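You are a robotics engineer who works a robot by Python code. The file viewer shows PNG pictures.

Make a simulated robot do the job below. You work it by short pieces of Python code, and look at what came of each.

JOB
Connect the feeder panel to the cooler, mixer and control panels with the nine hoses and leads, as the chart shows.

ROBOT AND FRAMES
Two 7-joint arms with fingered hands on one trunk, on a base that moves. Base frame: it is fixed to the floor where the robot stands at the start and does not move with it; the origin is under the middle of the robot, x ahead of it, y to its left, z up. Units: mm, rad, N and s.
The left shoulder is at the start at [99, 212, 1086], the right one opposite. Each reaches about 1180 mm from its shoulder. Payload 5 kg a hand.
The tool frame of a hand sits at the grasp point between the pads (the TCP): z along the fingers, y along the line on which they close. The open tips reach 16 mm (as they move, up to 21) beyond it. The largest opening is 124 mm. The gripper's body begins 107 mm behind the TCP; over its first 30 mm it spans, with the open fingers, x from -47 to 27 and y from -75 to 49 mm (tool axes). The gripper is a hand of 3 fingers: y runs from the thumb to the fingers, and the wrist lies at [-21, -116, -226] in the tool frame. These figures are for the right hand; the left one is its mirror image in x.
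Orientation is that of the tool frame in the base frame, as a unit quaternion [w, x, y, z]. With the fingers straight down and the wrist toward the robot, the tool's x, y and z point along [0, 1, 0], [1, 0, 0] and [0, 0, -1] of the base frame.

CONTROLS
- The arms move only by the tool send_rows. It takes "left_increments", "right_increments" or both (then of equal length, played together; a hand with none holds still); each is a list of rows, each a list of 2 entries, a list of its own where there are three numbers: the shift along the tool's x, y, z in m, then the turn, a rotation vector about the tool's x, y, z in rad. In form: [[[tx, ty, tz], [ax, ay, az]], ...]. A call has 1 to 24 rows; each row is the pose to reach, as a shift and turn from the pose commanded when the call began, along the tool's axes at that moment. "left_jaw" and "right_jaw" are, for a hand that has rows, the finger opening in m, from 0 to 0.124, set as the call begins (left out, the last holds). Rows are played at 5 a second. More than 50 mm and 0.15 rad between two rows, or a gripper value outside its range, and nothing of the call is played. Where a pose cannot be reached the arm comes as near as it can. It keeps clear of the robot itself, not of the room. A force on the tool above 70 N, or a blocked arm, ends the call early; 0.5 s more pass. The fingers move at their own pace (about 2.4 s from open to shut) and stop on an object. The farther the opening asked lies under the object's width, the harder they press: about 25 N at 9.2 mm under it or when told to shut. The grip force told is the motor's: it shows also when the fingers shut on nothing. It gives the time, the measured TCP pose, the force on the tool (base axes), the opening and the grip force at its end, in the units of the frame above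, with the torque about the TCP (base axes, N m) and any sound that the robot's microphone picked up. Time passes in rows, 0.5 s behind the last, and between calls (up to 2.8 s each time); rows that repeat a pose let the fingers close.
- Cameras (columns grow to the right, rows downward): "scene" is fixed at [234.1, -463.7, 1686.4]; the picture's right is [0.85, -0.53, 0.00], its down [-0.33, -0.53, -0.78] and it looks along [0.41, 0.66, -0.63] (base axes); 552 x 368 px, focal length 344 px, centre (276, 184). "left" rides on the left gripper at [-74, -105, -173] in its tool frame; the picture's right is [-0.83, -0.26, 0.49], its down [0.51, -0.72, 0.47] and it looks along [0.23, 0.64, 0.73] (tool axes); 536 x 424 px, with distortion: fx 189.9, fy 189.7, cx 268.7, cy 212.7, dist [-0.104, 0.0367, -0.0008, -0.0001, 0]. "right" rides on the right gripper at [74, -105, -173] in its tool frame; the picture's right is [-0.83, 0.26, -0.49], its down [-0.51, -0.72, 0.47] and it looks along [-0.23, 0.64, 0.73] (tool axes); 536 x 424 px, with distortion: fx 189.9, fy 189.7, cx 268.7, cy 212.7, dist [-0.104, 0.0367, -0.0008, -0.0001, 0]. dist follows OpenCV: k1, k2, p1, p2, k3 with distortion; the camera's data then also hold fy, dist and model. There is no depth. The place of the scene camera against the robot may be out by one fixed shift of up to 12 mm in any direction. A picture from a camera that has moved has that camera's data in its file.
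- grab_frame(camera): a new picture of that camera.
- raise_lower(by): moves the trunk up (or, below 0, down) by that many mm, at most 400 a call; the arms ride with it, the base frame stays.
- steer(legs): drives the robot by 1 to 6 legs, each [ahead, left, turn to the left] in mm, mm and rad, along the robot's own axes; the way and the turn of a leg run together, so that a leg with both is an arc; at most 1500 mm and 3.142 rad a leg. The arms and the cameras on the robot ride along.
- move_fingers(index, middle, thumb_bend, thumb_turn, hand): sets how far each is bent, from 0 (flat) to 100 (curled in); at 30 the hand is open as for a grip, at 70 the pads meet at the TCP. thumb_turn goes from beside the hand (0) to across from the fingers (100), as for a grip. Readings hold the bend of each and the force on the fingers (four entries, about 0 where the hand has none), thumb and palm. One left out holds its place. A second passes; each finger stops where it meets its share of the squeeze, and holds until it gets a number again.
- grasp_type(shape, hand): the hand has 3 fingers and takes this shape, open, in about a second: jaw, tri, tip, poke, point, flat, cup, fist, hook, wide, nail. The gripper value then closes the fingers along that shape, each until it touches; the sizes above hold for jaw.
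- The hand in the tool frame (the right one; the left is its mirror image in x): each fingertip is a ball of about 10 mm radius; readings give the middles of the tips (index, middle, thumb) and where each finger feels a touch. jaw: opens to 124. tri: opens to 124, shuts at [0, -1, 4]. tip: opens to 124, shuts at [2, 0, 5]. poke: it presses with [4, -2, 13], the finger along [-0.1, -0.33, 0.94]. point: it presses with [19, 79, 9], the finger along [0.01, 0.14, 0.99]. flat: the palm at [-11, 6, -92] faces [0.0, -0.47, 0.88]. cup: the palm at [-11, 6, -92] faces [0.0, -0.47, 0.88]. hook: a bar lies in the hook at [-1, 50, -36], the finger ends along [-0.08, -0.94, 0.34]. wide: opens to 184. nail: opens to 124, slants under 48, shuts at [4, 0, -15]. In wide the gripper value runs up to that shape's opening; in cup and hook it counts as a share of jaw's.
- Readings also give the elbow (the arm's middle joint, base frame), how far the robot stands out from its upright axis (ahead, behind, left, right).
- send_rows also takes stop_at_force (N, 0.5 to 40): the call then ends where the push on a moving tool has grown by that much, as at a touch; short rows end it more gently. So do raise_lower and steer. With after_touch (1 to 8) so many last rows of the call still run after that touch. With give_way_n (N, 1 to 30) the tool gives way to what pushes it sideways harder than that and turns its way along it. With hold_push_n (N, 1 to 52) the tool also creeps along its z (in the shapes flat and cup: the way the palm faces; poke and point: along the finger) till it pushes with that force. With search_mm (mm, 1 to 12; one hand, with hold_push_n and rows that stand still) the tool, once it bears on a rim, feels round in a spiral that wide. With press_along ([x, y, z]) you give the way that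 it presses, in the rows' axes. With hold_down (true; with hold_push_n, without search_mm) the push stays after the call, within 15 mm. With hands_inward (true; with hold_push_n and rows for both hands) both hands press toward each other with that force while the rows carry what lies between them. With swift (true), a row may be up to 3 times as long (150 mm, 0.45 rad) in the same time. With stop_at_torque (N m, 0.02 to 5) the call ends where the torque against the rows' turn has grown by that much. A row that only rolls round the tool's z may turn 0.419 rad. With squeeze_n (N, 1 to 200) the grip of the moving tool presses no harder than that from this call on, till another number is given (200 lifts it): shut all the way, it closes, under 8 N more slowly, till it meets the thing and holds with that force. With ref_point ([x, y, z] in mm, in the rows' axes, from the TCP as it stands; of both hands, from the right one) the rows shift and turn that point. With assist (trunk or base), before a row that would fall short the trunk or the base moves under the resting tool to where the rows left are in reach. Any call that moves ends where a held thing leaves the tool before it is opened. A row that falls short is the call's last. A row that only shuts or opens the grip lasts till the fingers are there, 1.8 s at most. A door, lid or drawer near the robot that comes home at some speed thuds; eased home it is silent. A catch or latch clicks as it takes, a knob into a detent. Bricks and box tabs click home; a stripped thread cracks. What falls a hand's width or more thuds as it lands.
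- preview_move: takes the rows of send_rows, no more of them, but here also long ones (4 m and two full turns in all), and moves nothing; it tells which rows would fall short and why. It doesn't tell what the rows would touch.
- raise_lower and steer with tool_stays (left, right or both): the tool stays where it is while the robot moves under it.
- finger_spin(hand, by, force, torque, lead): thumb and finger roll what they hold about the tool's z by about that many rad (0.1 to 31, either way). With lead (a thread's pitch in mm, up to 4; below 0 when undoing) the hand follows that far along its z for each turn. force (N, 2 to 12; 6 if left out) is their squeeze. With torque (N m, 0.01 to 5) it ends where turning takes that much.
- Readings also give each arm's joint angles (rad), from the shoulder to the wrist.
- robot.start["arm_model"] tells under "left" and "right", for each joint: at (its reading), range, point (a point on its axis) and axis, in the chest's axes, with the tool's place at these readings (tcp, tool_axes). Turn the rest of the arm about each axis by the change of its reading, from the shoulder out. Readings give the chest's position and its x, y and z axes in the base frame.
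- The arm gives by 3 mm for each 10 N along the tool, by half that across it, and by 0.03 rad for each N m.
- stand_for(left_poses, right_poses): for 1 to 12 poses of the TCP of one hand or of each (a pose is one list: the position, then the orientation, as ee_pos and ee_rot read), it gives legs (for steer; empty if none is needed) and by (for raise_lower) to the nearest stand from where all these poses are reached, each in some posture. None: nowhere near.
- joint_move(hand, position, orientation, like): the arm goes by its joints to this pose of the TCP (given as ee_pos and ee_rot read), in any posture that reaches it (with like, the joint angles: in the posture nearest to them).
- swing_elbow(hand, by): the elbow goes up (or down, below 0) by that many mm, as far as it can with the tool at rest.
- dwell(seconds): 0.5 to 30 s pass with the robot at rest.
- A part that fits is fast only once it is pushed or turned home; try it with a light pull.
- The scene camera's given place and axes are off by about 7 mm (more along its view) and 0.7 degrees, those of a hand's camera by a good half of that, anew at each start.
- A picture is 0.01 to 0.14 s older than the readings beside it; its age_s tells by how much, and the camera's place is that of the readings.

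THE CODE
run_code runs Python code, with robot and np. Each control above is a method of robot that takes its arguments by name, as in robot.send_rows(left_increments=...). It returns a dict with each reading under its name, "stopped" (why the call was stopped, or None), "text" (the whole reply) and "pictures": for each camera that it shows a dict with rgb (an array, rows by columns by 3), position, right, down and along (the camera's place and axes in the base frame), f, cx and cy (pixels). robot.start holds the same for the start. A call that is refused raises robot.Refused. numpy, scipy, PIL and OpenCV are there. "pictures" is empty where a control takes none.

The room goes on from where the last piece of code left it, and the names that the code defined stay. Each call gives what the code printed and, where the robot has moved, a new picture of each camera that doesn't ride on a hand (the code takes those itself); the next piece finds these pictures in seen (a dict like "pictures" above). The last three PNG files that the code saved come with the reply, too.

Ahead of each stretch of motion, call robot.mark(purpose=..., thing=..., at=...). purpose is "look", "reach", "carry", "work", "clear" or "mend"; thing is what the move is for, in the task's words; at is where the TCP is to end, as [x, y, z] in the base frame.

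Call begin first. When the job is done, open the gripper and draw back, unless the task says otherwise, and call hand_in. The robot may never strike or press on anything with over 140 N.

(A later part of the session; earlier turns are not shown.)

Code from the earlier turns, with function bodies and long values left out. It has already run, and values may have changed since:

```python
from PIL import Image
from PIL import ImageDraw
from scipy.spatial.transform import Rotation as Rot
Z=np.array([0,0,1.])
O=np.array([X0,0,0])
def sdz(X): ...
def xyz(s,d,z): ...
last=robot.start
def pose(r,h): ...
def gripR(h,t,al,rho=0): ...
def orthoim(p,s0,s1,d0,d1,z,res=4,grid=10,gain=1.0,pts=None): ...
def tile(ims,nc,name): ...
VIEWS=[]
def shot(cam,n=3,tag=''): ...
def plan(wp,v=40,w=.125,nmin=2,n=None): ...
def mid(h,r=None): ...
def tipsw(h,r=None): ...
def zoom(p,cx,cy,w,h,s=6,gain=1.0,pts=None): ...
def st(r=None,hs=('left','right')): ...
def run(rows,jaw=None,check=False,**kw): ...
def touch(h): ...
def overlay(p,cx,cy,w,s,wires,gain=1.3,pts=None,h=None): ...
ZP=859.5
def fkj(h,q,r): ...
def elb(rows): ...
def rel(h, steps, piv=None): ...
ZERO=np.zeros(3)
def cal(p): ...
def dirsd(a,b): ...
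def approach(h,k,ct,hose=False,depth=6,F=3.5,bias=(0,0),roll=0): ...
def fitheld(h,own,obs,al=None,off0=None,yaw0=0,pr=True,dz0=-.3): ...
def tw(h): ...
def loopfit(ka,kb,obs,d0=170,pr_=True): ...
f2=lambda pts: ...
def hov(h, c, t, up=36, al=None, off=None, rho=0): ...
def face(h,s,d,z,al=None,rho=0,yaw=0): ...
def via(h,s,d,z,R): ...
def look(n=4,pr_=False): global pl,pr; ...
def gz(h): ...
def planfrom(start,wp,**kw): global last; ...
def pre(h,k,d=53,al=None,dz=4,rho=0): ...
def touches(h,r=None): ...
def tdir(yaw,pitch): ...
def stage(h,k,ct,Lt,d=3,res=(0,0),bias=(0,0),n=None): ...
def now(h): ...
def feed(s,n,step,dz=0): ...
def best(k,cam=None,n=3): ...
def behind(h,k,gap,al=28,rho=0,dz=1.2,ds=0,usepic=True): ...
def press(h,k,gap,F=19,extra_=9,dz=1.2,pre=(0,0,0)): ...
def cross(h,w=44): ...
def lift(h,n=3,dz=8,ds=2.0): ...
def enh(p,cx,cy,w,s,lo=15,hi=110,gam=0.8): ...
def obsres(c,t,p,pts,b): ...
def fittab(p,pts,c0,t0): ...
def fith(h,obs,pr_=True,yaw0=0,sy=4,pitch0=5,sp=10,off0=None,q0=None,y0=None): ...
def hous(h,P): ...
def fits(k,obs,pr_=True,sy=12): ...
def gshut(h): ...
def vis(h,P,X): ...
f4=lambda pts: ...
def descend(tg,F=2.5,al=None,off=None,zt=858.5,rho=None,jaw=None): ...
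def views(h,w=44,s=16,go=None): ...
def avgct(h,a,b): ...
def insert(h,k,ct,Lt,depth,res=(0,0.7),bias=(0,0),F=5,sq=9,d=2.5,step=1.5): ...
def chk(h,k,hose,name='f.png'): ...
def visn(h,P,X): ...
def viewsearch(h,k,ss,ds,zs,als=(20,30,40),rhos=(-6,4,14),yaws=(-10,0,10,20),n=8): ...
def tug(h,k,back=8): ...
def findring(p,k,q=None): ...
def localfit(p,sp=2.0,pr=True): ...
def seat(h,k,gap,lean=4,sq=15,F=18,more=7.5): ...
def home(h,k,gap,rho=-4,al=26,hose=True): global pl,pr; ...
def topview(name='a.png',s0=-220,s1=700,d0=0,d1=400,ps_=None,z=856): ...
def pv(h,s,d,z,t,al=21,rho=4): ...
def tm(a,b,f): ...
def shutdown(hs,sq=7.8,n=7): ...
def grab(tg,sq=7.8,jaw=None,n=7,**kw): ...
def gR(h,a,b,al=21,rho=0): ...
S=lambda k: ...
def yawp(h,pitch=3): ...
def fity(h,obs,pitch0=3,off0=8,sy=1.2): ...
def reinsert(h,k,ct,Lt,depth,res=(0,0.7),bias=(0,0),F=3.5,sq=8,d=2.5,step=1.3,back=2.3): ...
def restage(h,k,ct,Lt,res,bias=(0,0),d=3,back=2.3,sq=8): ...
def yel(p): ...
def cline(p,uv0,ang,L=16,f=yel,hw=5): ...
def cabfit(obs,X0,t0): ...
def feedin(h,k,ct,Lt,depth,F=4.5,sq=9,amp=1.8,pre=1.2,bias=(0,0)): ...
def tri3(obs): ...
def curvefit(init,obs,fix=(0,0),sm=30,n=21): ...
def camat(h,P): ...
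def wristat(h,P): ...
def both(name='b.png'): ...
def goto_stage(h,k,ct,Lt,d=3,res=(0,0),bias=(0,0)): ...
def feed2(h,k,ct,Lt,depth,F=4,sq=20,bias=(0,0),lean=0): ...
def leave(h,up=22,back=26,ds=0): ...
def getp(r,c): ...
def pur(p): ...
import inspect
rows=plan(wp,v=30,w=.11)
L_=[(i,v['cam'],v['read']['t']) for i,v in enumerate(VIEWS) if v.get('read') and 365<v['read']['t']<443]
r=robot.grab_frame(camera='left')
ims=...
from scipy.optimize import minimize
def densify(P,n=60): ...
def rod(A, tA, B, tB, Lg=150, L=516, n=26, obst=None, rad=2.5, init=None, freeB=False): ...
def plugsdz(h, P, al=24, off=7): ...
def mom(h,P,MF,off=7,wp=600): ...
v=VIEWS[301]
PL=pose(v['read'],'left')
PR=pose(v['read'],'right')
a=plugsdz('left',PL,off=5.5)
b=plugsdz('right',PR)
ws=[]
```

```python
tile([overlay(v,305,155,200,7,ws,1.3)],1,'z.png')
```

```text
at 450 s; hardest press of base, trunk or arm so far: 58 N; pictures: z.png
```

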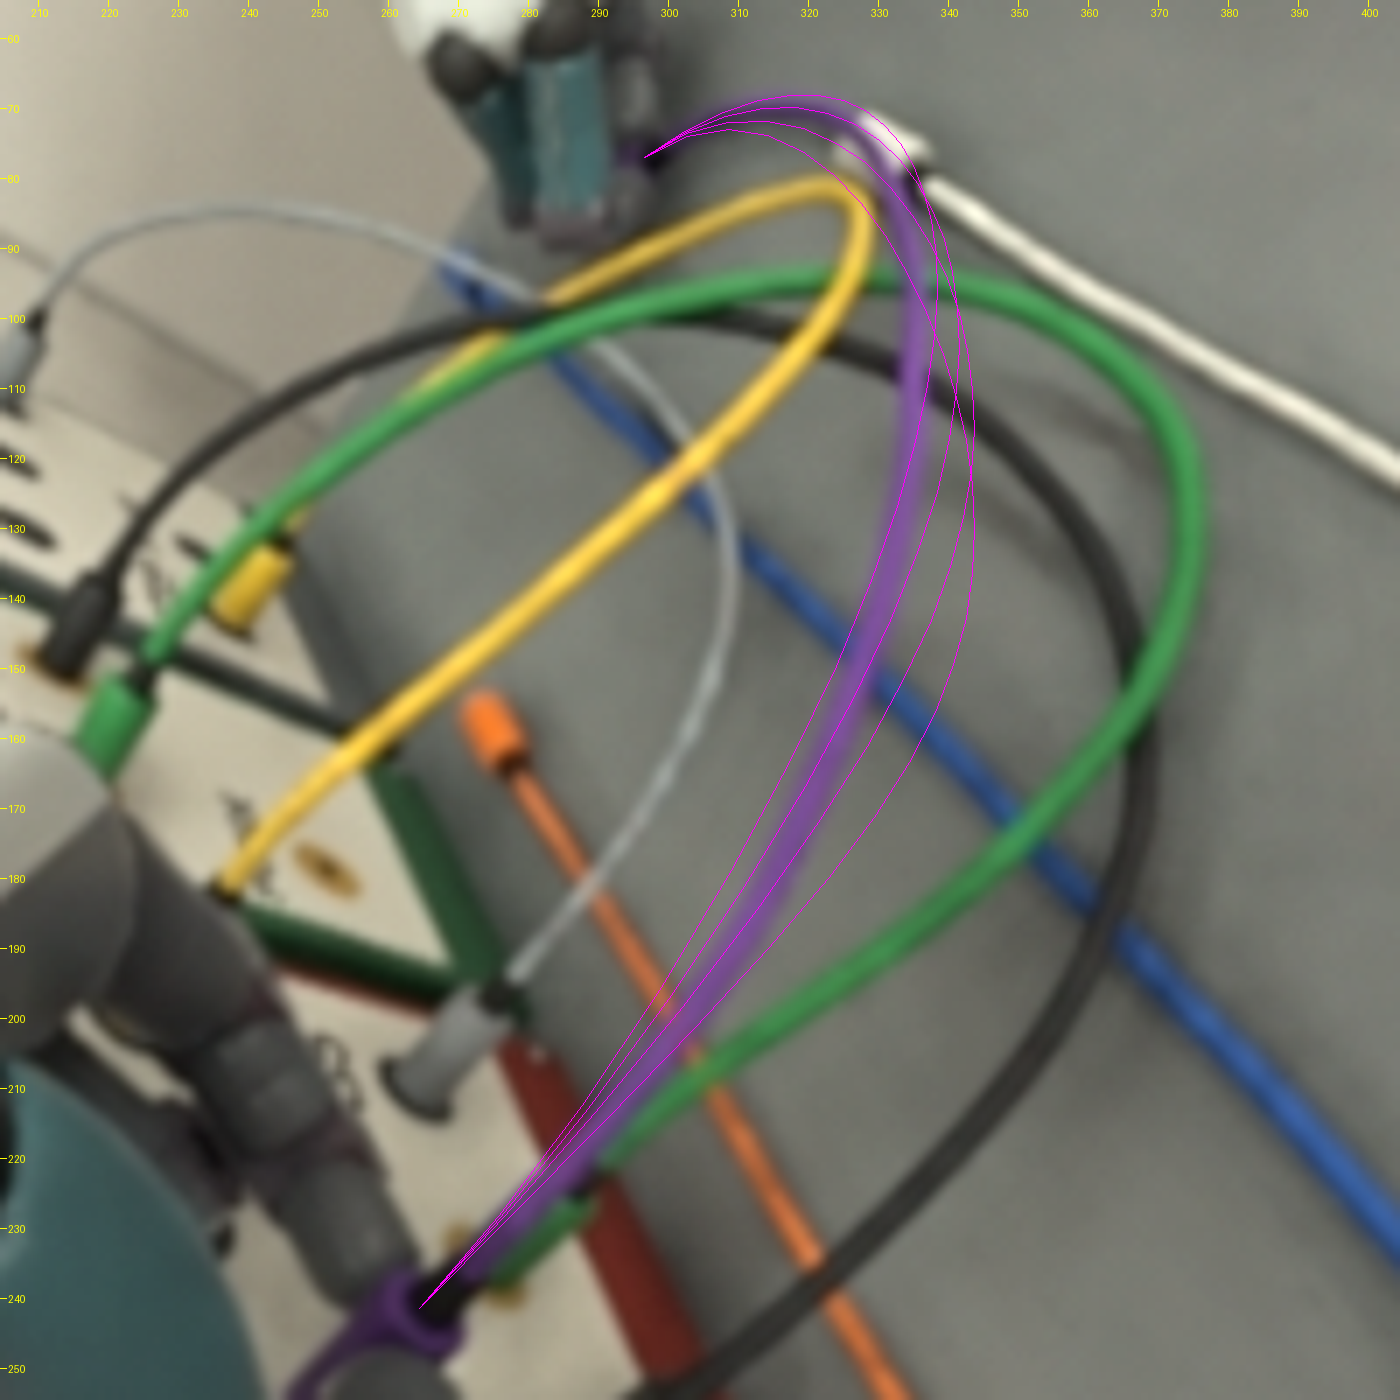

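```python
LG=160;LC=512
OB={'grey':(densify([(210,30,922),(174,113,897),(56,155,880),(-35,146,916),(-108,110,967),(-138,30,1002)]),2.5),
'black':(densify([(322,30,922),(311,104,907),(287,143,886),(200,190,878),(97,160,935),(65,30,1002)]),4),
'green':(densify([(266,30,922),(267,131,899),(216,209,870),(128,200,901),(112,148,954),(121,30,1002)]),4),
'yellow':(densify([(210,30,1002),(205,140,960),(150,200,915),(60,210,895),(-9,128,900),(-26,30,922)]),2.5)}
def seated(k): return S(k)+[0,30,0],np.array([0,-1.,0])
def case(name,L_,R_,ob=None,off=7):
    e=[]
    for h,q in (('left',L_),('right',R_)):
        if isinstance(q,str): e+=list(seated(q))
        else: a=plugsdz(h,q,off=off);e+=[a[3],a[1]]
    X,ma,mb=rod(*e,Lg=LG,L=LC,obst=ob);s=name
    for h,q,m in (('left',L_,ma),('right',R_,mb)):
        if not isinstance(q,str): s+=' | %s about pinch %.0f of %.0f'%(h,*(np.array(mom(h,q,m,off))/1000))
    print(s);return X
rp=lambda i,h:pose(VIEWS[i]['read'],h)
case('fail2',rp(301,'left'),rp(301,'right'),off=5.5)
case('fail1',rp(283,'left'),rp(283,'right'))
case('pull ',rp(281,'left'),rp(281,'right'))
case('yellow free',face('left',210,43,1006,23,-3),'STOP')
X=case('yellow sup',face('left',210,43,1006,23,-3),'STOP',[OB['green'],OB['black']]);print(X[::3].round().tolist())
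case('grey',face('left',210,43,926,23,0),face('right',-138,43,1006,23,0))
for rho in (-3,-15,-25,-35):
    case('A3 rho %d, right on table'%rho,face('left',322.5,43,1006,23,rho),rp(301,'right'))
    case('both rho %d'%rho,face('left',322.5,43,1006,23,rho),face('right',-82,43,1006,23,rho))
```

```text
fail2 | left about pinch 37 of 66 | right about pinch 5 of 59
fail1 | left about pinch 16 of 65 | right about pinch -11 of 64
pull  | left about pinch 18 of 19 | right about pinch 7 of 7
yellow free | left about pinch 27 of 27
yellow sup | left about pinch 27 of 27
[[209.0, 50.0, 1005.0], [207.0, 108.0, 995.0], [194.0, 160.0, 969.0], [165.0, 199.0, 937.0], [119.0, 218.0, 907.0], [64.0, 209.0, 890.0], [16.0, 174.0, 891.0], [-13.0, 125.0, 904.0], [-25.0, 69.0, 918.0]]
grey | left about pinch 13 of 41 | right about pinch -30 of 46
A3 rho -3, right on table | left about pinch 36 of 65 | right about pinch 6 of 59
both rho -3 | left about pinch 15 of 66 | right about pinch -15 of 66
A3 rho -15, right on table | left about pinch 24 of 65 | right about pinch 6 of 59
both rho -15 | left about pinch 1 of 66 | right about pinch -1 of 66
A3 rho -25, right on table | left about pinch 13 of 65 | right about pinch 6 of 59
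both rho -25 | left about pinch -10 of 66 | right about pinch 10 of 66
A3 rho -35, right on table | left about pinch 2 of 65 | right about pinch 6 of 59
both rho -35 | left about pinch -22 of 66 | right about pinch 22 of 66
at 450 s; hardest press of base, trunk or arm so far: 58 N; pictures: none, as the robot has not moved
```

```python
def vw(cam,t): return [v for v in VIEWS if v['cam']==cam and v.get('read') and abs(v['read']['t']-t)<.06]
ims=[]
for t in (274.7,280.3,296.5,339.0,343.7,221.0,223.3,237.3,192.2,196.1):
    v=vw('left',t)
    if v:
        im=zoom(v[0],257,248,56,56,7,1.5);ImageDraw.Draw(im).text((150,370),'t=%.1f'%t,fill=(255,255,0));ims.append(im)
    else: print('none',t)
tile(ims,5,'z1.png')
for v in VIEWS:
    r=v.get('read')
    if r and v['cam']=='left' and r['t'] in (274.7,280.3,296.5,339.0,343.7,360.0,365.1,375.6,419.8,433.8,436.7,442.5): print(r['t'],r['left_fingertips'],r.get('left_touch'),[ (k,r[k]) for k in r if 'bend' in k and 'left' in k],r['left_wrist_torque'])
print([k for k in last if k.startswith('left')])
```

```text
274.7 [[-6.4, 12.9, -15.0], [13.2, -4.1, -68.4], [-4.1, -18.3, -17.2]] [[-8.3, 5.8, -11.4], None, [-3.7, -8.3, -16.0]] [('left_bend', [74.0, 100.0, 50.0, 100.0])] [-0.06, -0.03, 0.02]
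280.3 [[-5.5, 12.8, -13.3], [13.2, -4.1, -68.4], [-4.1, -18.3, -17.2]] [[-5.7, 4.6, -12.5], None, [-3.9, -8.4, -13.8]] [('left_bend', [74.0, 100.0, 50.0, 100.0])] [-0.01, 0.0, -0.02]
296.5 [[-5.5, 12.8, -13.3], [13.1, -4.3, -68.3], [-4.1, -18.3, -17.2]] [[-6.4, 5.3, -12.8], None, [-4.5, -9.2, -12.4]] [('left_bend', [74.0, 99.0, 50.0, 100.0])] [0.01, 0.01, 0.0]
339.0 [[-6.0, 13.6, -14.6], [11.4, -4.3, -69.0], [-3.0, -17.2, -17.3]] [[-6.0, 6.7, -12.4], None, [-5.2, -9.0, -13.2]] [('left_bend', [74.0, 100.0, 50.0, 100.0])] [-0.03, -0.01, 0.04]
343.7 [[-7.2, 13.3, -14.5], [13.1, -2.7, -70.2], [-3.3, -17.3, -15.8]] [[-6.3, 6.5, -13.6], None, [-3.3, -9.1, -13.4]] [('left_bend', [74.0, 100.0, 50.0, 100.0])] [0.0, -0.04, 0.0]
360.0 [[-5.9, 13.0, -13.8], [13.4, -4.9, -69.2], [-3.0, -16.5, -17.1]] [[-6.7, 6.0, -9.8], None, [-4.7, -8.6, -15.3]] [('left_bend', [74.0, 100.0, 50.0, 100.0])] [-0.03, -0.02, 0.06]
365.1 [[-5.9, 13.0, -13.8], [12.6, -3.0, -71.1], [-3.0, -16.5, -17.1]] [[-3.7, 5.5, -10.9], None, [-3.8, -8.8, -14.2]] [('left_bend', [74.0, 100.0, 50.0, 100.0])] [0.02, 0.02, -0.01]
375.6 [[-5.9, 13.0, -13.8], [12.6, -3.0, -71.1], [-3.4, -16.7, -16.2]] [[-5.2, 7.0, -11.6], None, [-3.9, -8.7, -11.8]] [('left_bend', [74.0, 100.0, 50.0, 100.0])] [0.0, -0.03, 0.01]
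375.6 [[-5.9, 13.0, -13.8], [12.6, -3.0, -71.1], [-3.4, -16.7, -16.2]] [[-5.2, 7.0, -11.6], None, [-3.9, -8.7, -11.8]] [('left_bend', [74.0, 100.0, 50.0, 100.0])] [0.0, -0.03, 0.01]
419.8 [[-6.4, 13.7, -12.6], [12.6, -3.0, -71.1], [-4.0, -16.9, -15.8]] [[0.4, 4.9, -5.8], None, [2.5, -9.1, -6.1]] [('left_bend', [74.0, 100.0, 50.0, 100.0])] [0.0, 0.0, 0.0]
433.8 [[-6.1, 14.3, -14.9], [11.0, -5.8, -66.7], [-2.5, -16.7, -17.0]] [[-7.0, 6.9, -9.8], None, [-4.6, -7.5, -15.9]] [('left_bend', [74.0, 99.0, 50.0, 100.0])] [-0.07, 0.04, -0.01]
436.7 [[-5.6, 12.9, -13.5], [11.8, -2.7, -72.3], [-2.5, -16.7, -17.0]] [[-5.3, 5.5, -13.4], None, [-3.4, -9.3, -14.1]] [('left_bend', [74.0, 100.0, 50.0, 100.0])] [0.0, -0.03, 0.03]
442.5 [[-6.7, 11.7, -15.0], [12.0, -2.7, -70.3], [-3.0, -15.9, -16.3]] [[-0.3, 5.1, -6.5], None, [2.4, -9.8, -5.3]] [('left_bend', [74.0, 100.0, 50.0, 100.0])] [-0.01, 0.01, 0.05]
['left_ee_pos', 'left_ee_rot', 'left_wrist_force', 'left_mean force', 'left_wrist_torque', 'left_finger_gap', 'left_grasp_force', 'left_shape', 'left_bend', 'left_finger forces', 'left_fingertips', 'left_joint angles', 'left_elbow']
at 450 s; hardest press of base, trunk or arm so far: 58 N; pictures: z1.png
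```

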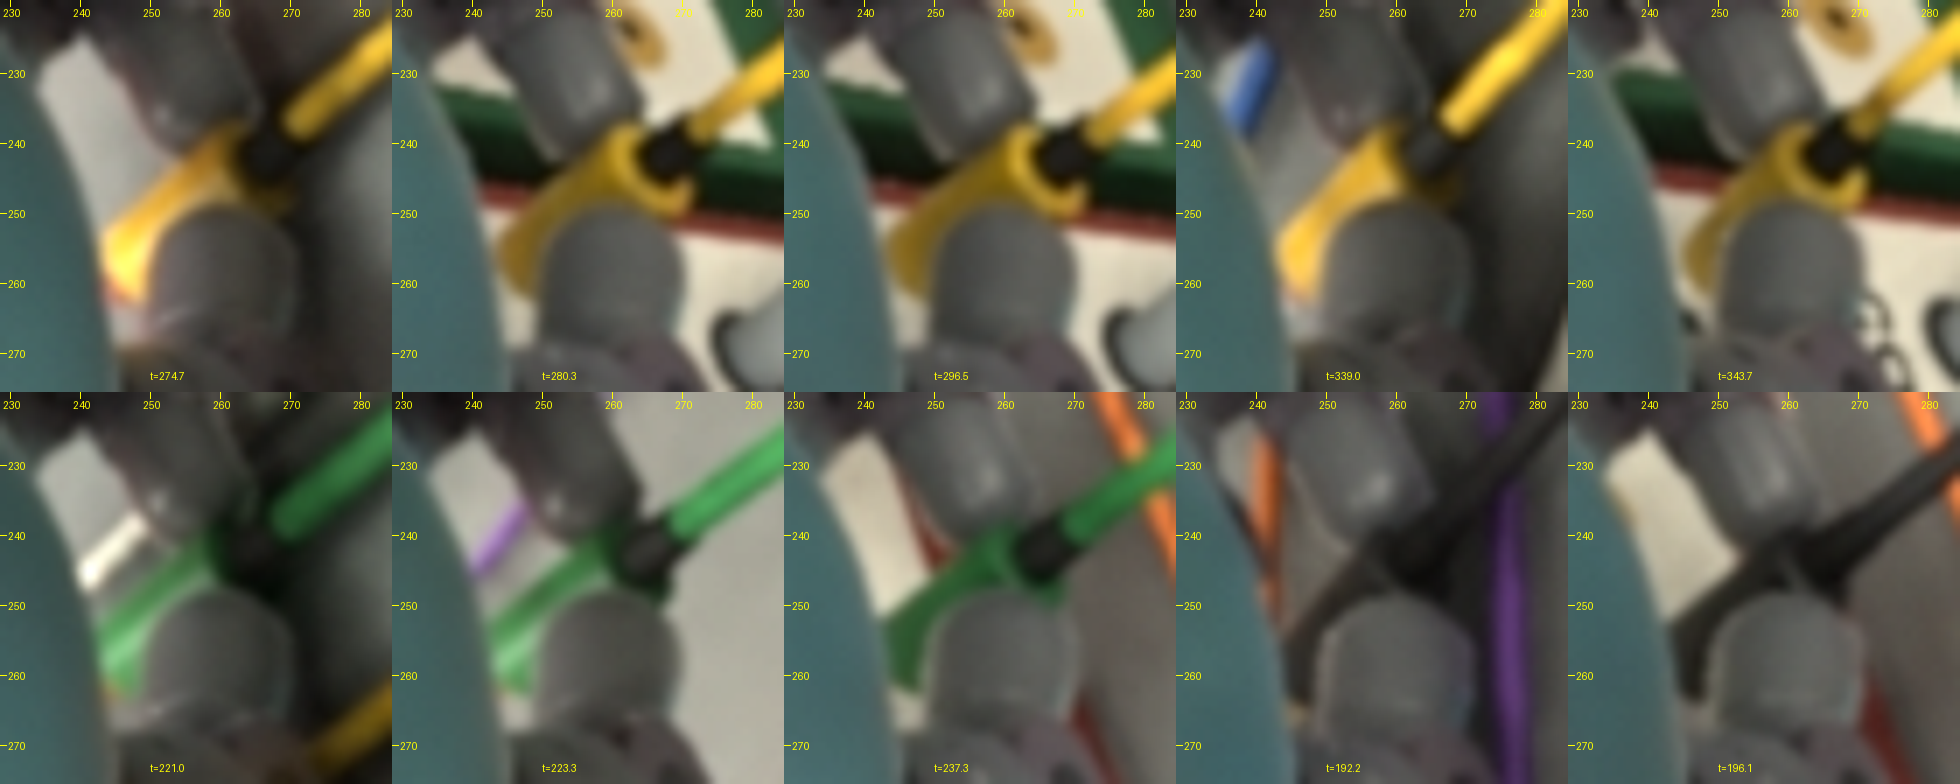

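```python
pl=shot('left',6);localfit(pl,pr=False)
tile([orthoim(cal(pl),180,500,40,300,858,res=5,grid=20,gain=1.35)],1,'a.png')
tile([zoom(pl,440,268,90,90,12,1.4)],1,'z.png')
```

```text
at 450 s; hardest press of base, trunk or arm so far: 58 N; pictures: a.png, z.png
```

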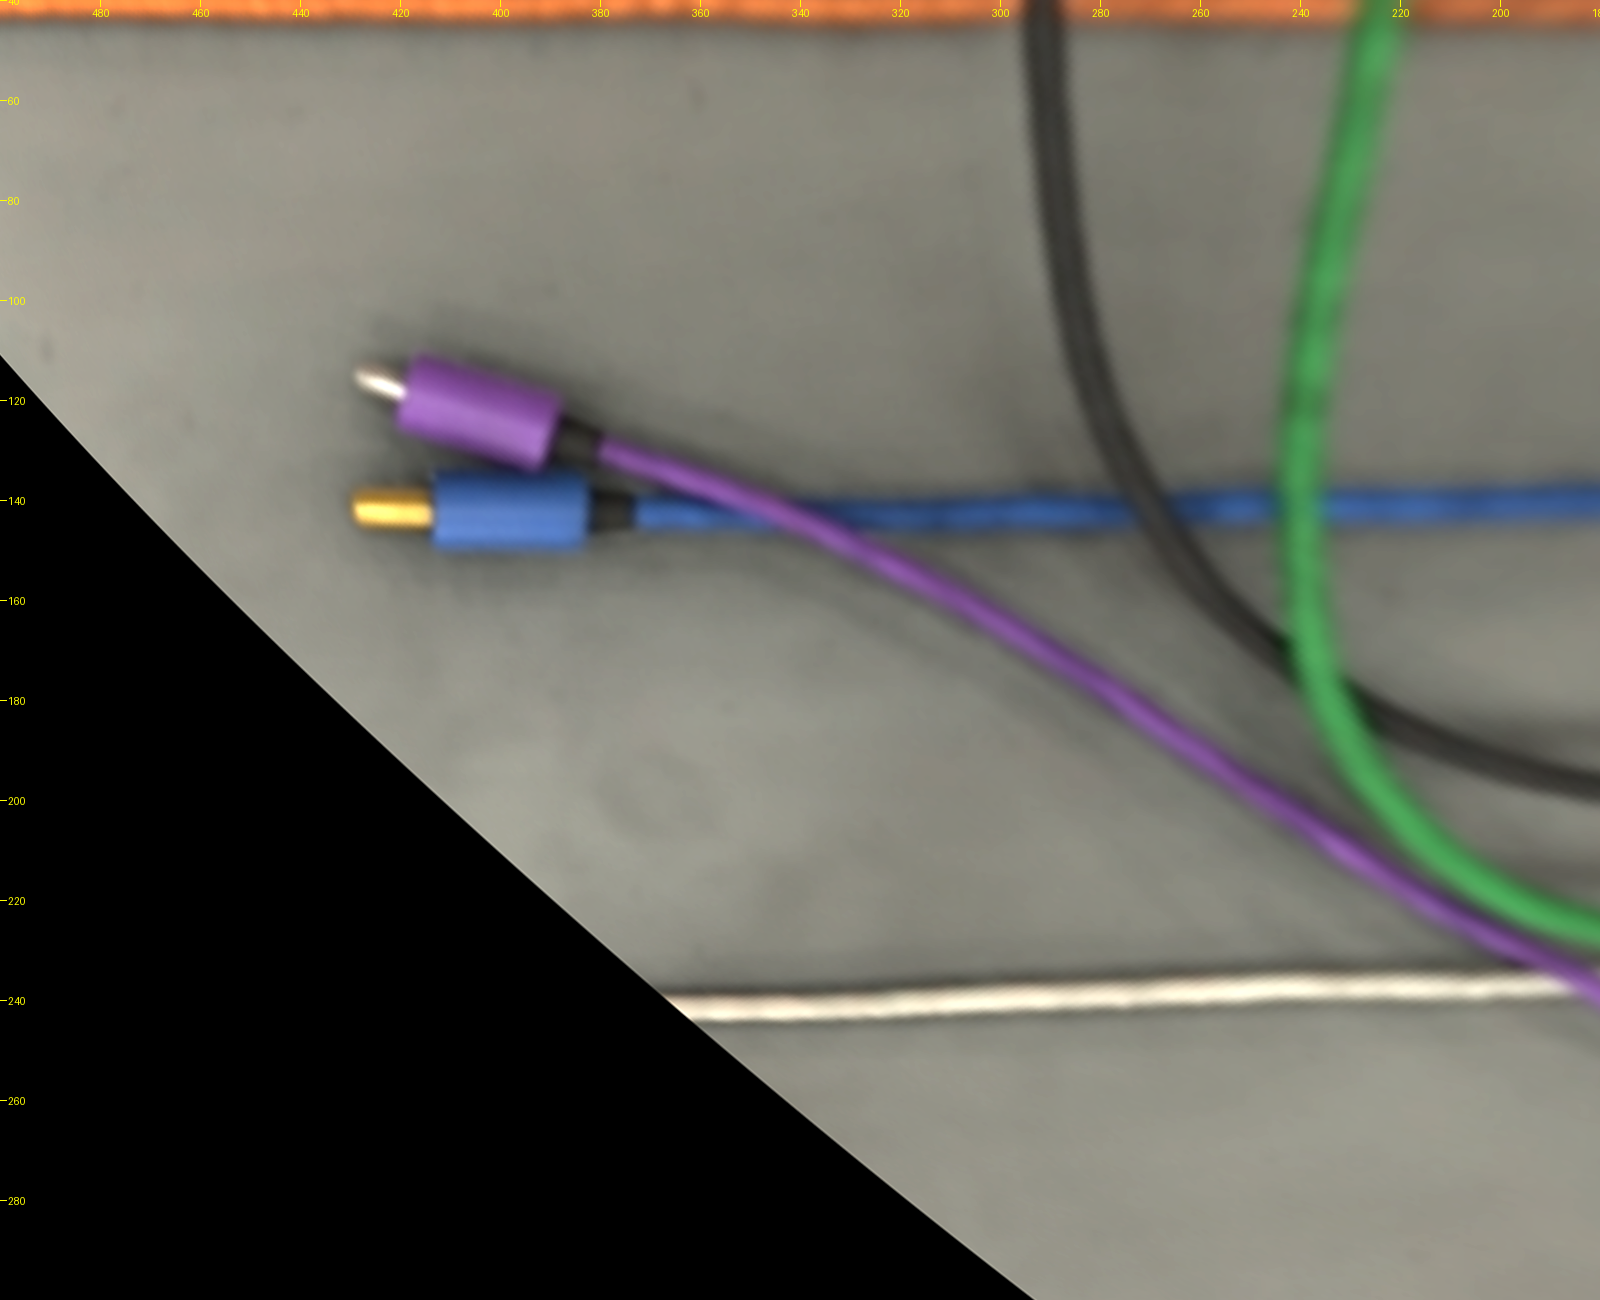

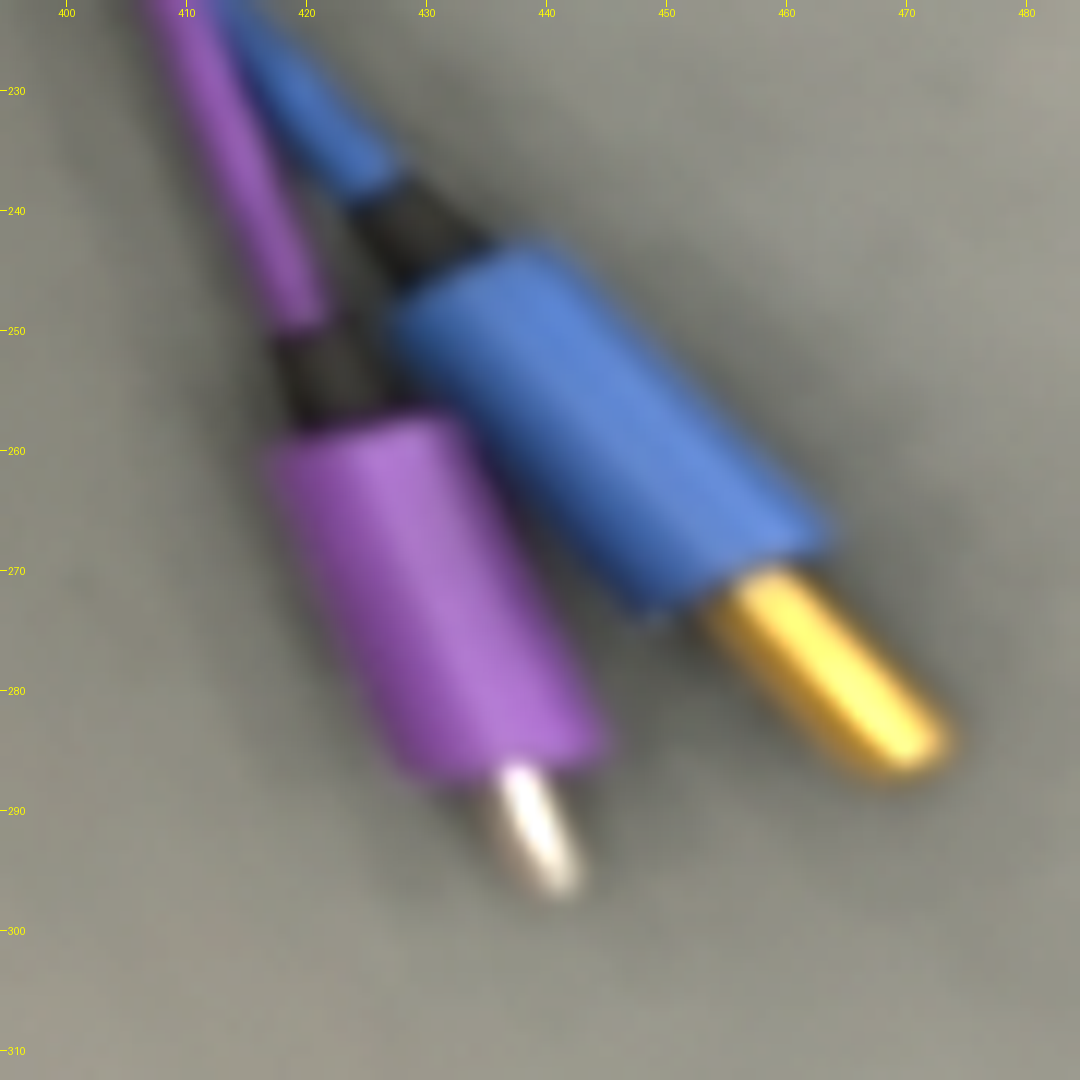

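```python
c0,t0=fittab(pl,[('edge',(420.2,271)),('edge',(425.5,282)),('edge',(437.5,267)),('edge',(443,278.5)),(-25,(419.3,249.8)),(26,(440.8,296)),('R',(418.5,259.2)),('R',(431,257))],xyz(404.5,122,ZP),dirsd(.965,-.262))
Rt=gripR('left',t0,24,0);yv=Rt[:,1].copy();yv[2]=0;yv/=np.linalg.norm(yv)
cm=c0+yv*11.3+t0*5.5
P=hov('left',cm,t0,26,24,7.5,0)
wp={'left':[via('left',326,70,1003,gR('left',.15,-1,23,-2)),via('left',375,115,965,gR('left',.75,-.66,24,0)),(P[0]+Z*25,P[1]),P]}
rows=plan(wp,v=36,w=.13);elb(rows);print([sdz(p+R@mid('left')).round().tolist() for p,R in rows['left']])
robot.mark(purpose='mend',thing='purple lead, dropped left plug',at=list(P[0].round(1)))
r=run(rows,jaw={'left':22},check=True);st(hs=['left']);print(sdz(tipsw('left')).round(1))
look(4);both();tile([zoom(pl,260,250,100,100,12,1.4)],1,'z.png')
```

```text
table fit centre [403.44 122.61 859.5 ] dir(s,d) 0.9613207015636489 -0.2754314955577408 cost 4.4 [ 0.3 -0.5  1.4  1.  -0.2 -1.1  1.2  1.  -0.9 -0.9 -0.1  0.  -0. ]
Traceback (most recent call last):
  File "code259", line 6, in <module>
    rows=plan(wp,v=36,w=.13);elb(rows);print([sdz(p+R@mid('left')).round().tolist() for p,R in rows['left']])
                             ~~~^^^^^^
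  File "code34", line 12, in elb
    o=track(h,rows[h]);e=np.array([sdz(a[1][3]) for a in o]);q=np.array([a[0] for a in o]);lo,hi=np.array(AM[h]['range']).T
  File "code33", line 17, in track
    pp,RR_,ps,Jm=fkj(h,q,r);e=np.r_[p-pp,logR(R@RR_.T)]
                 ~~~^^^^^^^
  File "code33", line 8, in fkj
    p=PT[h][i];ps.append(R@p+t);ax.append(R@AX[h][i]);Ri=rod(AX[h][i],q[i]-m['at'][i]);t=t+R@(p-Ri@p);R=R@Ri
                                                         ~~~^^^^^^^^^^^^^^^^^^^^^^^^^^
TypeError: rod() missing 2 required positional arguments: 'B' and 'tB'
at 450 s; hardest press of base, trunk or arm so far: 58 N; pictures: none, as the robot has not moved
```

```python
rodsim=rod
def rod(ax,a): return Rot.from_rotvec(np.array(ax,float)/np.linalg.norm(ax)*a).as_matrix()
import types
src=inspect.getsource(case).replace('=rod(','=rodsim(');exec(src)
def gl(f):
    import dis
    s=set()
    def walk(co):
        for i in dis.get_instructions(co):
            if i.opname=='LOAD_GLOBAL': s.add(i.argval)
        for c in co.co_consts:
            if isinstance(c,types.CodeType): walk(c)
    walk(f.__code__);return s
mine={'densify','mom','plugsdz','case','seated','OB','LG','LC','rp','vw','ws','PL','PR','L_','v','a','b','X','old','P','cm','c0','t0','Rt','yv','wp','rows','p0','R0','ct','pts','sc','ims','im','line','T','tp','ff','h','r','t','seen_t','ma','mb','rho','Lg','f','rod','src','minimize'}
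G=dict(globals())
for k,f in G.items():
    if isinstance(f,types.FunctionType) and f.__code__.co_filename.startswith('code'):
        o=gl(f)&mine
        if o: print(k,o)
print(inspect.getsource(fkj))
elb(rows)
```

```text
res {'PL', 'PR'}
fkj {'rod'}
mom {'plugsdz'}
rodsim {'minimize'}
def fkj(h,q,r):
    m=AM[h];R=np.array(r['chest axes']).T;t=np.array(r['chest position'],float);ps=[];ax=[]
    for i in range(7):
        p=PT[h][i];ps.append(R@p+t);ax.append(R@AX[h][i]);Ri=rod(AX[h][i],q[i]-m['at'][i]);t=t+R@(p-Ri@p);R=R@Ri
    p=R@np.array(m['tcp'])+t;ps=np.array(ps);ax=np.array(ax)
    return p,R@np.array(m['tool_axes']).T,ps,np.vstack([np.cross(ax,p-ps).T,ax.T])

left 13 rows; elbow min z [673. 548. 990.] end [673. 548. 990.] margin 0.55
at 450 s; hardest press of base, trunk or arm so far: 58 N; pictures: none, as the robot has not moved
```

```python
print([sdz(p+R@mid('left')).round().tolist() for p,R in rows['left']])
robot.mark(purpose='mend',thing='purple lead, dropped left plug',at=list(P[0].round(1)))
r=run(rows,jaw={'left':22},check=True);st(hs=['left']);print(sdz(tipsw('left')).round(1))
look(4);both();tile([zoom(pl,270,255,100,100,12,1.4)],1,'z.png')
```

```text
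[[323.0, 44.0, 1006.0], [326.0, 58.0, 1003.0], [333.0, 73.0, 997.0], [341.0, 85.0, 991.0], [349.0, 93.0, 985.0], [357.0, 100.0, 978.0], [365.0, 106.0, 970.0], [373.0, 111.0, 961.0], [380.0, 114.0, 950.0], [387.0, 114.0, 937.0], [393.0, 114.0, 919.0], [397.0, 113.0, 899.0], [398.0, 113.0, 888.0]]
t 453.5 stopped: None
left pinch [399.  112.8 887.4] F(s,d,z) [ 0.2  0.5 -0.1] gap 22.2 grip 0.1 tips [-4.7, 20.6, -14.9] [-2.2, -21.8, -17.5] ff [0.0, 0.0, 0.0, 0.0, 0.0, 0.0] elbow [673. 546. 988.] q [1.374, 0.59, -0.909, 1.705, 0.384, -1.447, 0.375]
[[392.6  92.6 885.6]
 [405.5 133.1 889.1]]
left 7 sockets; pinch pic [399.5 112.2 887.7] read [399.  112.8 887.4]
right 4 sockets; pinch pic [-79.5 200.1 861.1] read [-79.3 200.9 862.3]
at 454 s; hardest press of base, trunk or arm so far: 58 N; pictures: scene, b.png, z.png
```

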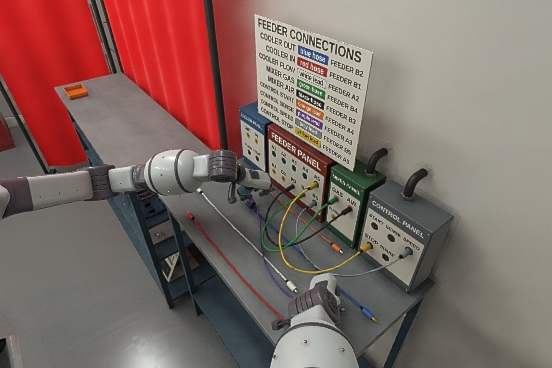

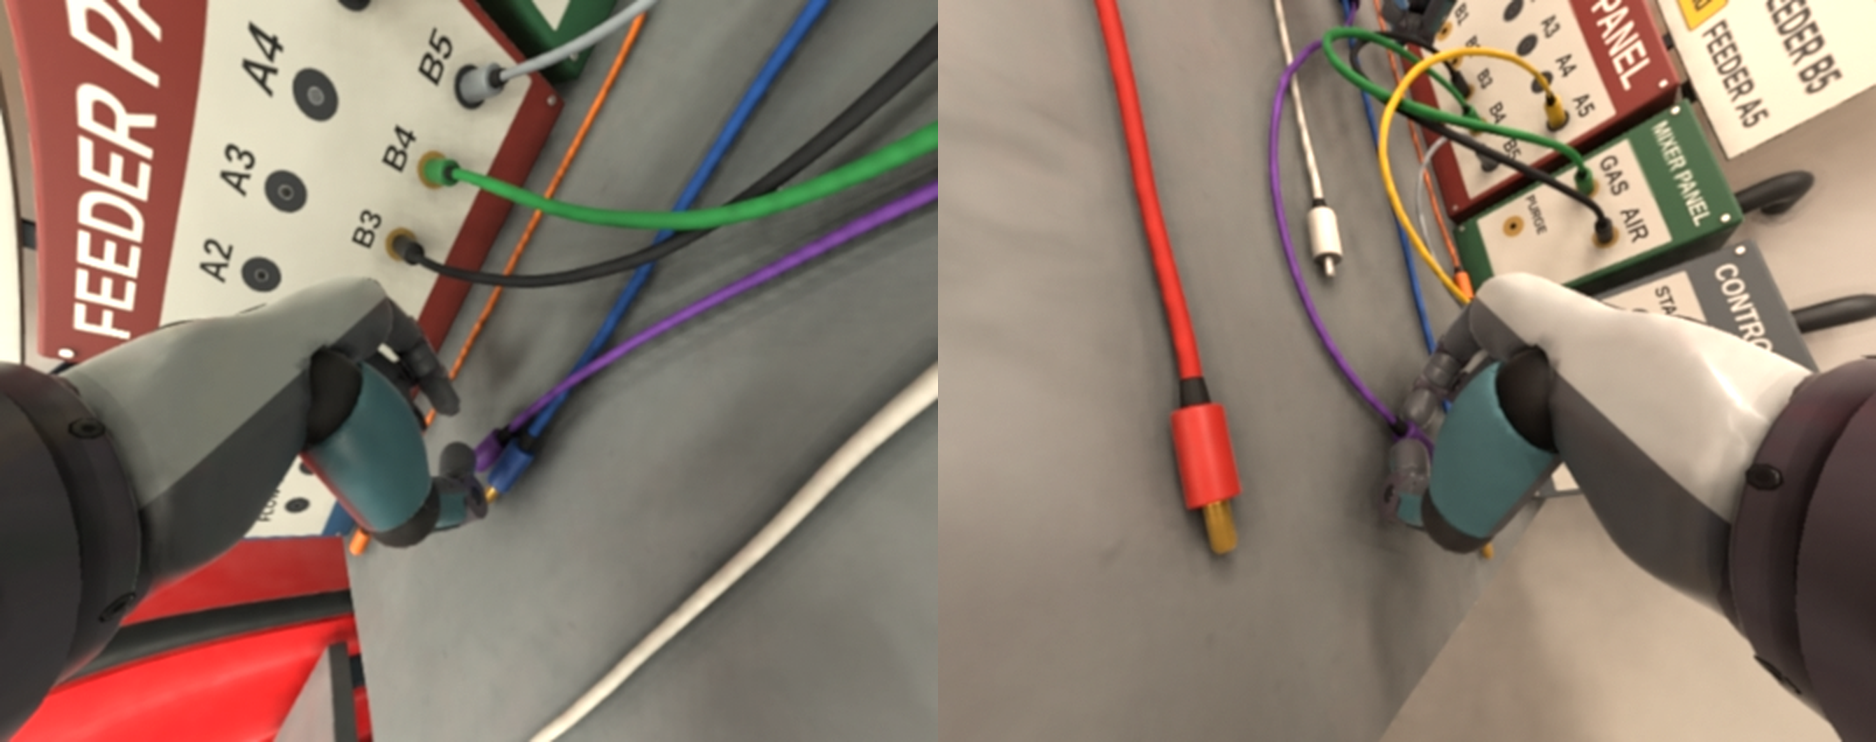

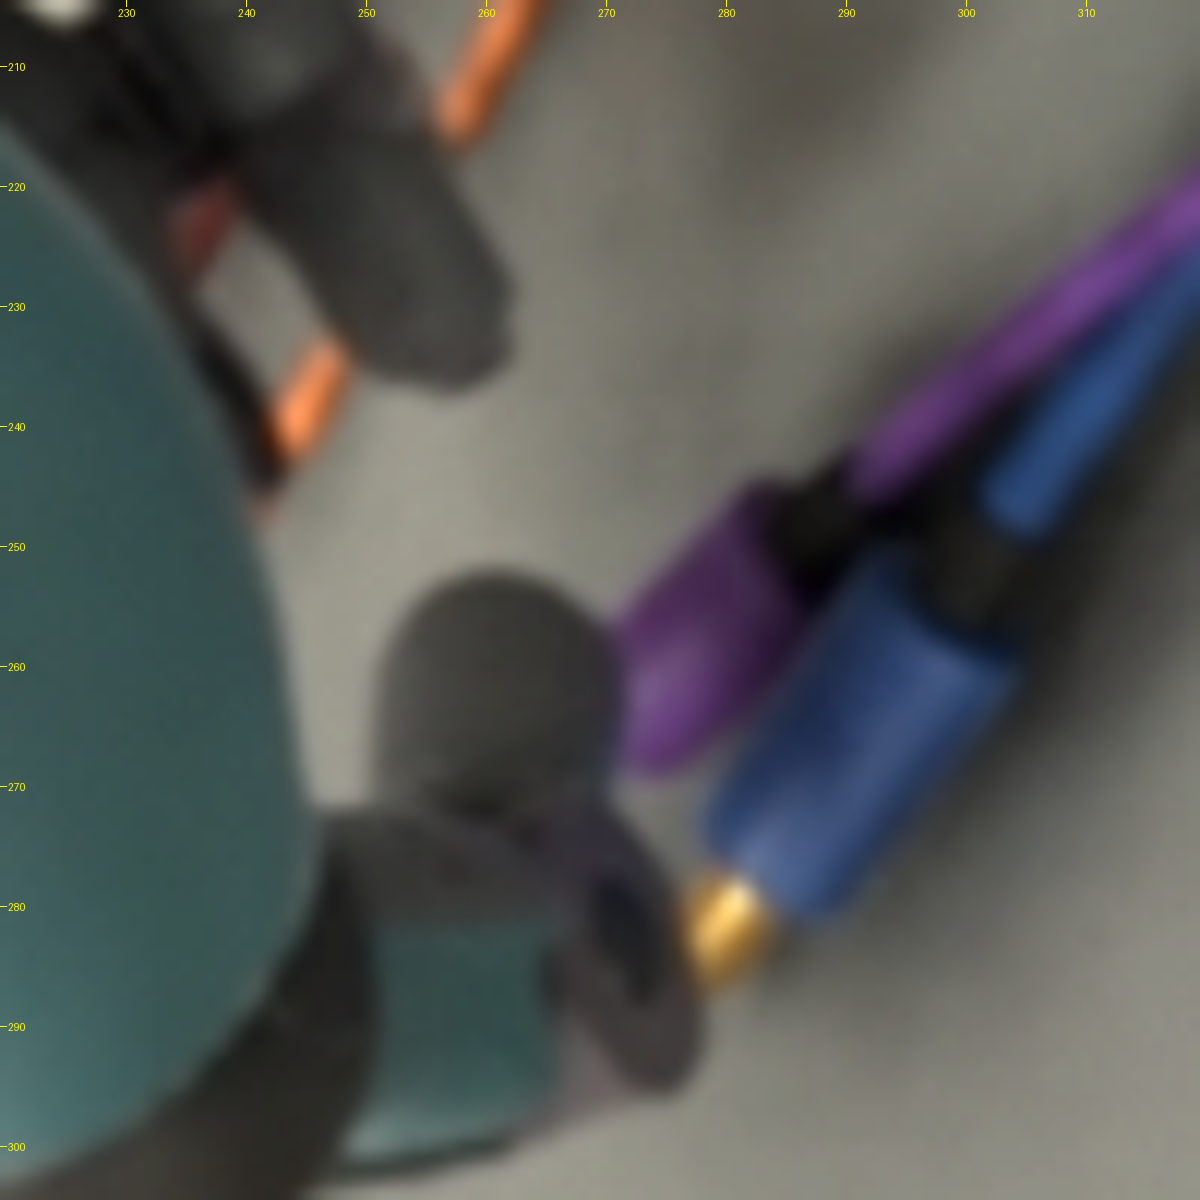

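```python
c0,t0=fittab(pl,[('edge',(277,249.9)),('edge',(272,254.5)),('edge',(280.3,264.9)),('F',(273.7,269.3)),('R',(283.25,244.3)),(-25,(291.6,244.3))],c0,t0)
robot.mark(purpose='mend',thing='purple lead: part its plug from the blue plug',at=list((pose(last,'left')[0]+yv*35-Z*21).round(1)))
r=run({'left':rel('left',[(-Z*k,ZERO) for k in (5,10,14,17,19)])},stop_at_force=2);st(hs=['left']);touch('left');print(sdz(tipsw('left')).round(1),tw('left').round(1))
```

```text
table fit centre [404.76 122.2  859.5 ] dir(s,d) 0.9614495932683996 -0.27498123500346133 cost 7.0 [-2.  -1.6 -0.9 -1.7 -0.1  1.7  0.7  0.1 -0.   0. ]
>> stopped in row 5 (left hand): the force on the tool changed by as much as was asked; the commanded pose now lies on the row's line, as far along as the tool got
t 454.9 stopped: stopped in row 5 (left hand): the force on the tool changed by as much as was asked; the commanded pose now lies on the row's line, as far along as the tool got
left pinch [396.8 112.7 875.8] F(s,d,z) [0.1 0.7 1.4] gap 23.0 grip 0.0 tips [-4.7, 20.6, -14.9] [-2.2, -21.8, -17.5] ff [0.0, 0.0, 0.1, 0.0, 1.6, 0.0] elbow [673. 549. 990.] q [1.37, 0.592, -0.925, 1.698, 0.379, -1.431, 0.387]
['left_touch: [-, -, [-9.9, -15.0, -6.4]]']
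[[390.4  92.5 874. ]
 [403.2 132.9 877.5]] [[399.  127.  864.2]]
at 455 s; hardest press of base, trunk or arm so far: 58 N; pictures: scene
```

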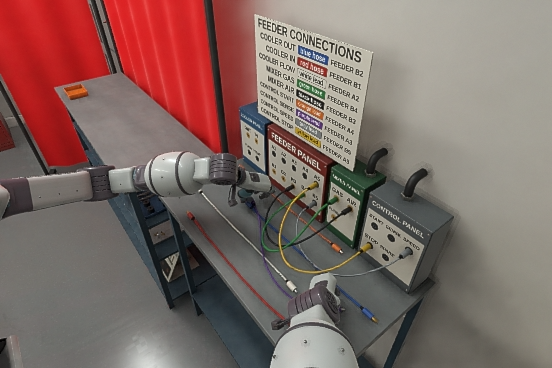

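```python
steps=[(yv*a-Z*b-t0*c,ZERO) for a,b,c in ((3,1.5,0),(7,4.5,0),(13,7.5,.3),(20,9,.8),(27,9.5,1.3),(33,9.5,1.7),(35,9.5,2))]
r=run({'left':rel('left',steps)},stop_at_force=5);st(hs=['left']);touch('left');print(sdz(tipsw('left')).round(1),tw('left').round(1))
look(4);both();tile([zoom(pl,262,250,70,70,14,1.5)],1,'z.png')
```

```text
>> stopped in row 3 (left hand): the force on the tool changed by as much as was asked; the commanded pose now lies on the row's line, as far along as the tool got
t 456.7 stopped: stopped in row 3 (left hand): the force on the tool changed by as much as was asked; the commanded pose now lies on the row's line, as far along as the tool got
left pinch [397.5 110.5 876.8] F(s,d,z) [ 0.8 -0.8  3. ] gap 23.3 grip 0.1 tips [-4.7, 20.6, -14.9] [-2.2, -21.8, -17.5] ff [0.0, 0.0, 0.1, 0.0, 3.1, 0.1] elbow [671. 547. 984.] q [1.37, 0.586, -0.923, 1.689, 0.379, -1.428, 0.382]
['left_touch: [-, -, [-10.1, -14.4, -7.2]]']
[[391.1  90.3 875.1]
 [404.  130.7 878.4]] [[399.  124.4 865.8]]
left 7 sockets; pinch pic [397.7 109.6 876.9] read [397.5 110.5 876.8]
right 4 sockets; pinch pic [-80.2 200.4 861.9] read [-79.2 201.6 862.7]
at 458 s; hardest press of base, trunk or arm so far: 58 N; pictures: scene, b.png, z.png
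```

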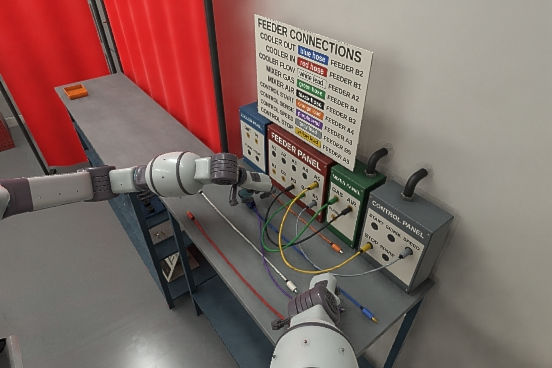

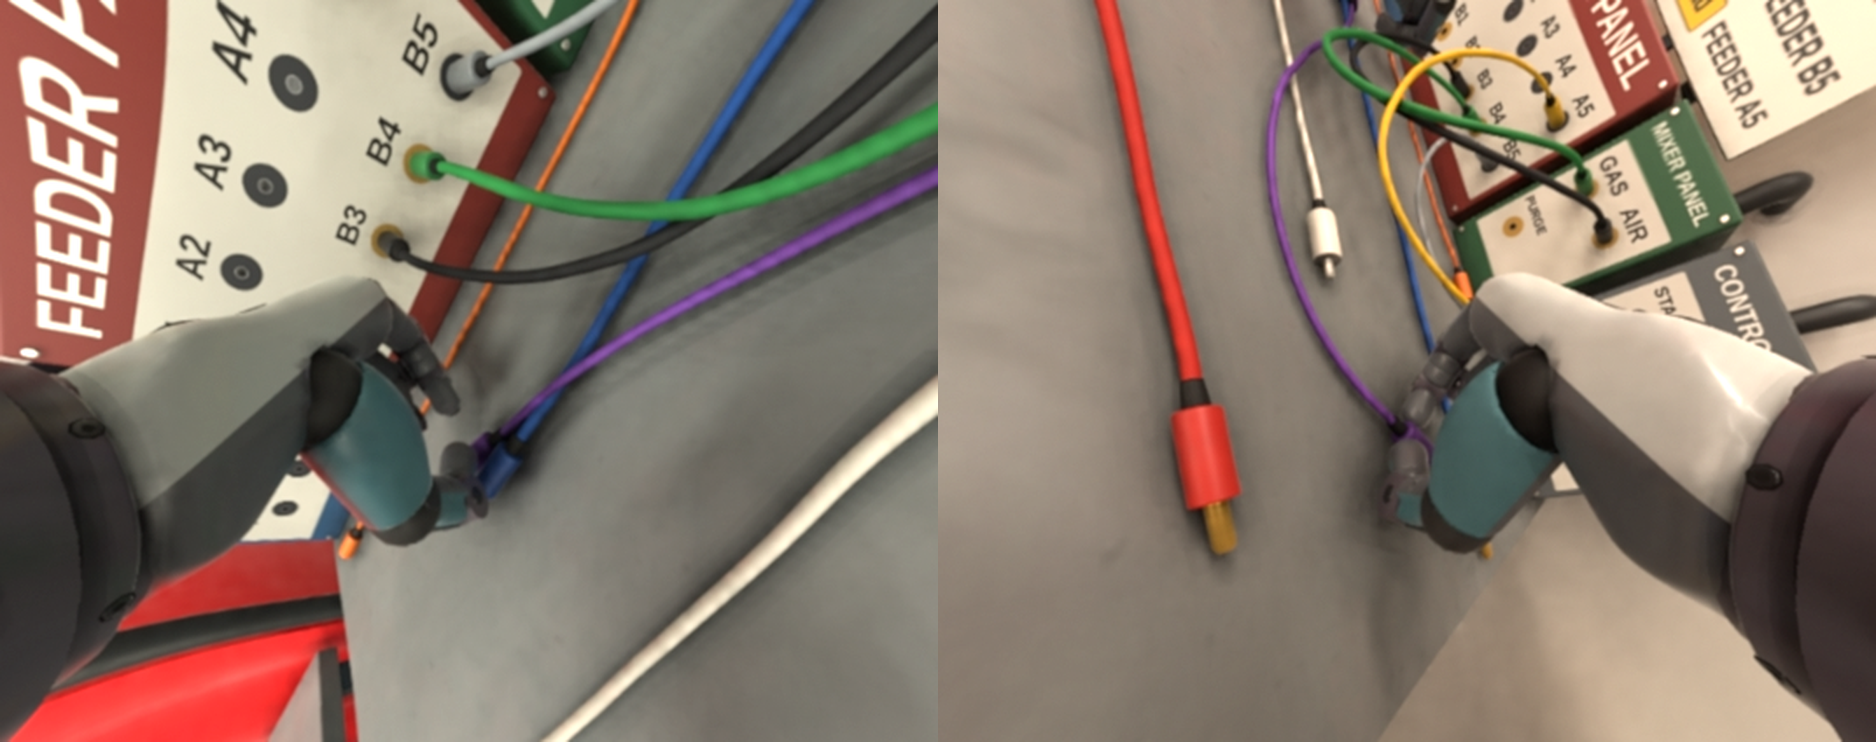

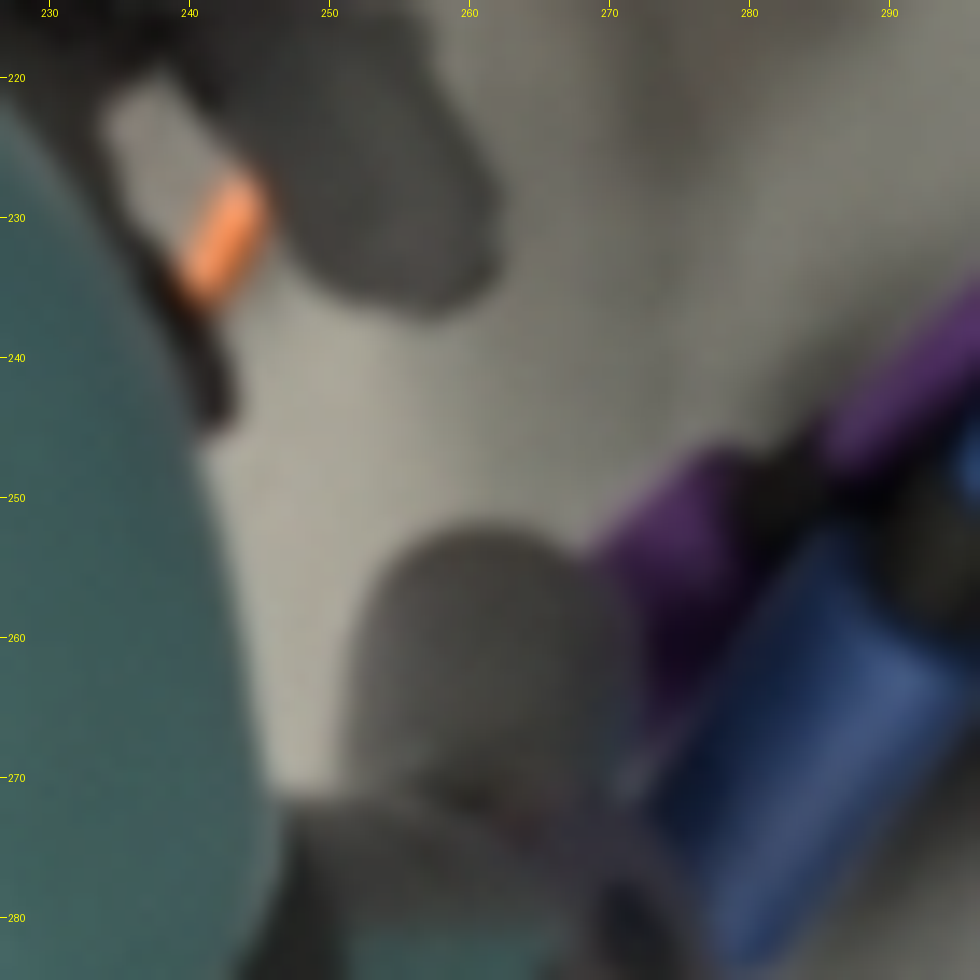

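```python
steps=[(yv*a+Z*b+t0*c,ZERO) for a,b,c in ((-2,3.5,1),(-7,3.5,3),(-9.5,1.5,4),(-9.5,-1,4),(-9.5,-2.5,4))]
r=run({'left':rel('left',steps)},stop_at_force=6);st(hs=['left']);touch('left');print(sdz(tipsw('left')).round(1),tw('left').round(1))
```

```text
>> stopped in row 5 (left hand): the force on the tool changed by as much as was asked; the commanded pose now lies on the row's line, as far along as the tool got
t 459.7 stopped: stopped in row 5 (left hand): the force on the tool changed by as much as was asked; the commanded pose now lies on the row's line, as far along as the tool got
left pinch [404.2 118.5 875.8] F(s,d,z) [-0.1 -1.6  2.9] gap 22.8 grip 0.1 tips [-4.7, 20.6, -14.9] [-2.2, -21.8, -17.5] ff [0.1, 0.0, 0.1, 0.1, 3.7, 0.0] elbow [682. 556. 985.] q [1.356, 0.606, -0.916, 1.717, 0.38, -1.431, 0.384]
['left_touch: [-, -, [-9.1, -22.8, -7.2]]']
[[397.7  98.3 874.1]
 [410.6 138.7 877.4]] [[408.9 140.2 865.2]]
at 460 s; hardest press of base, trunk or arm so far: 58 N; pictures: scene
```

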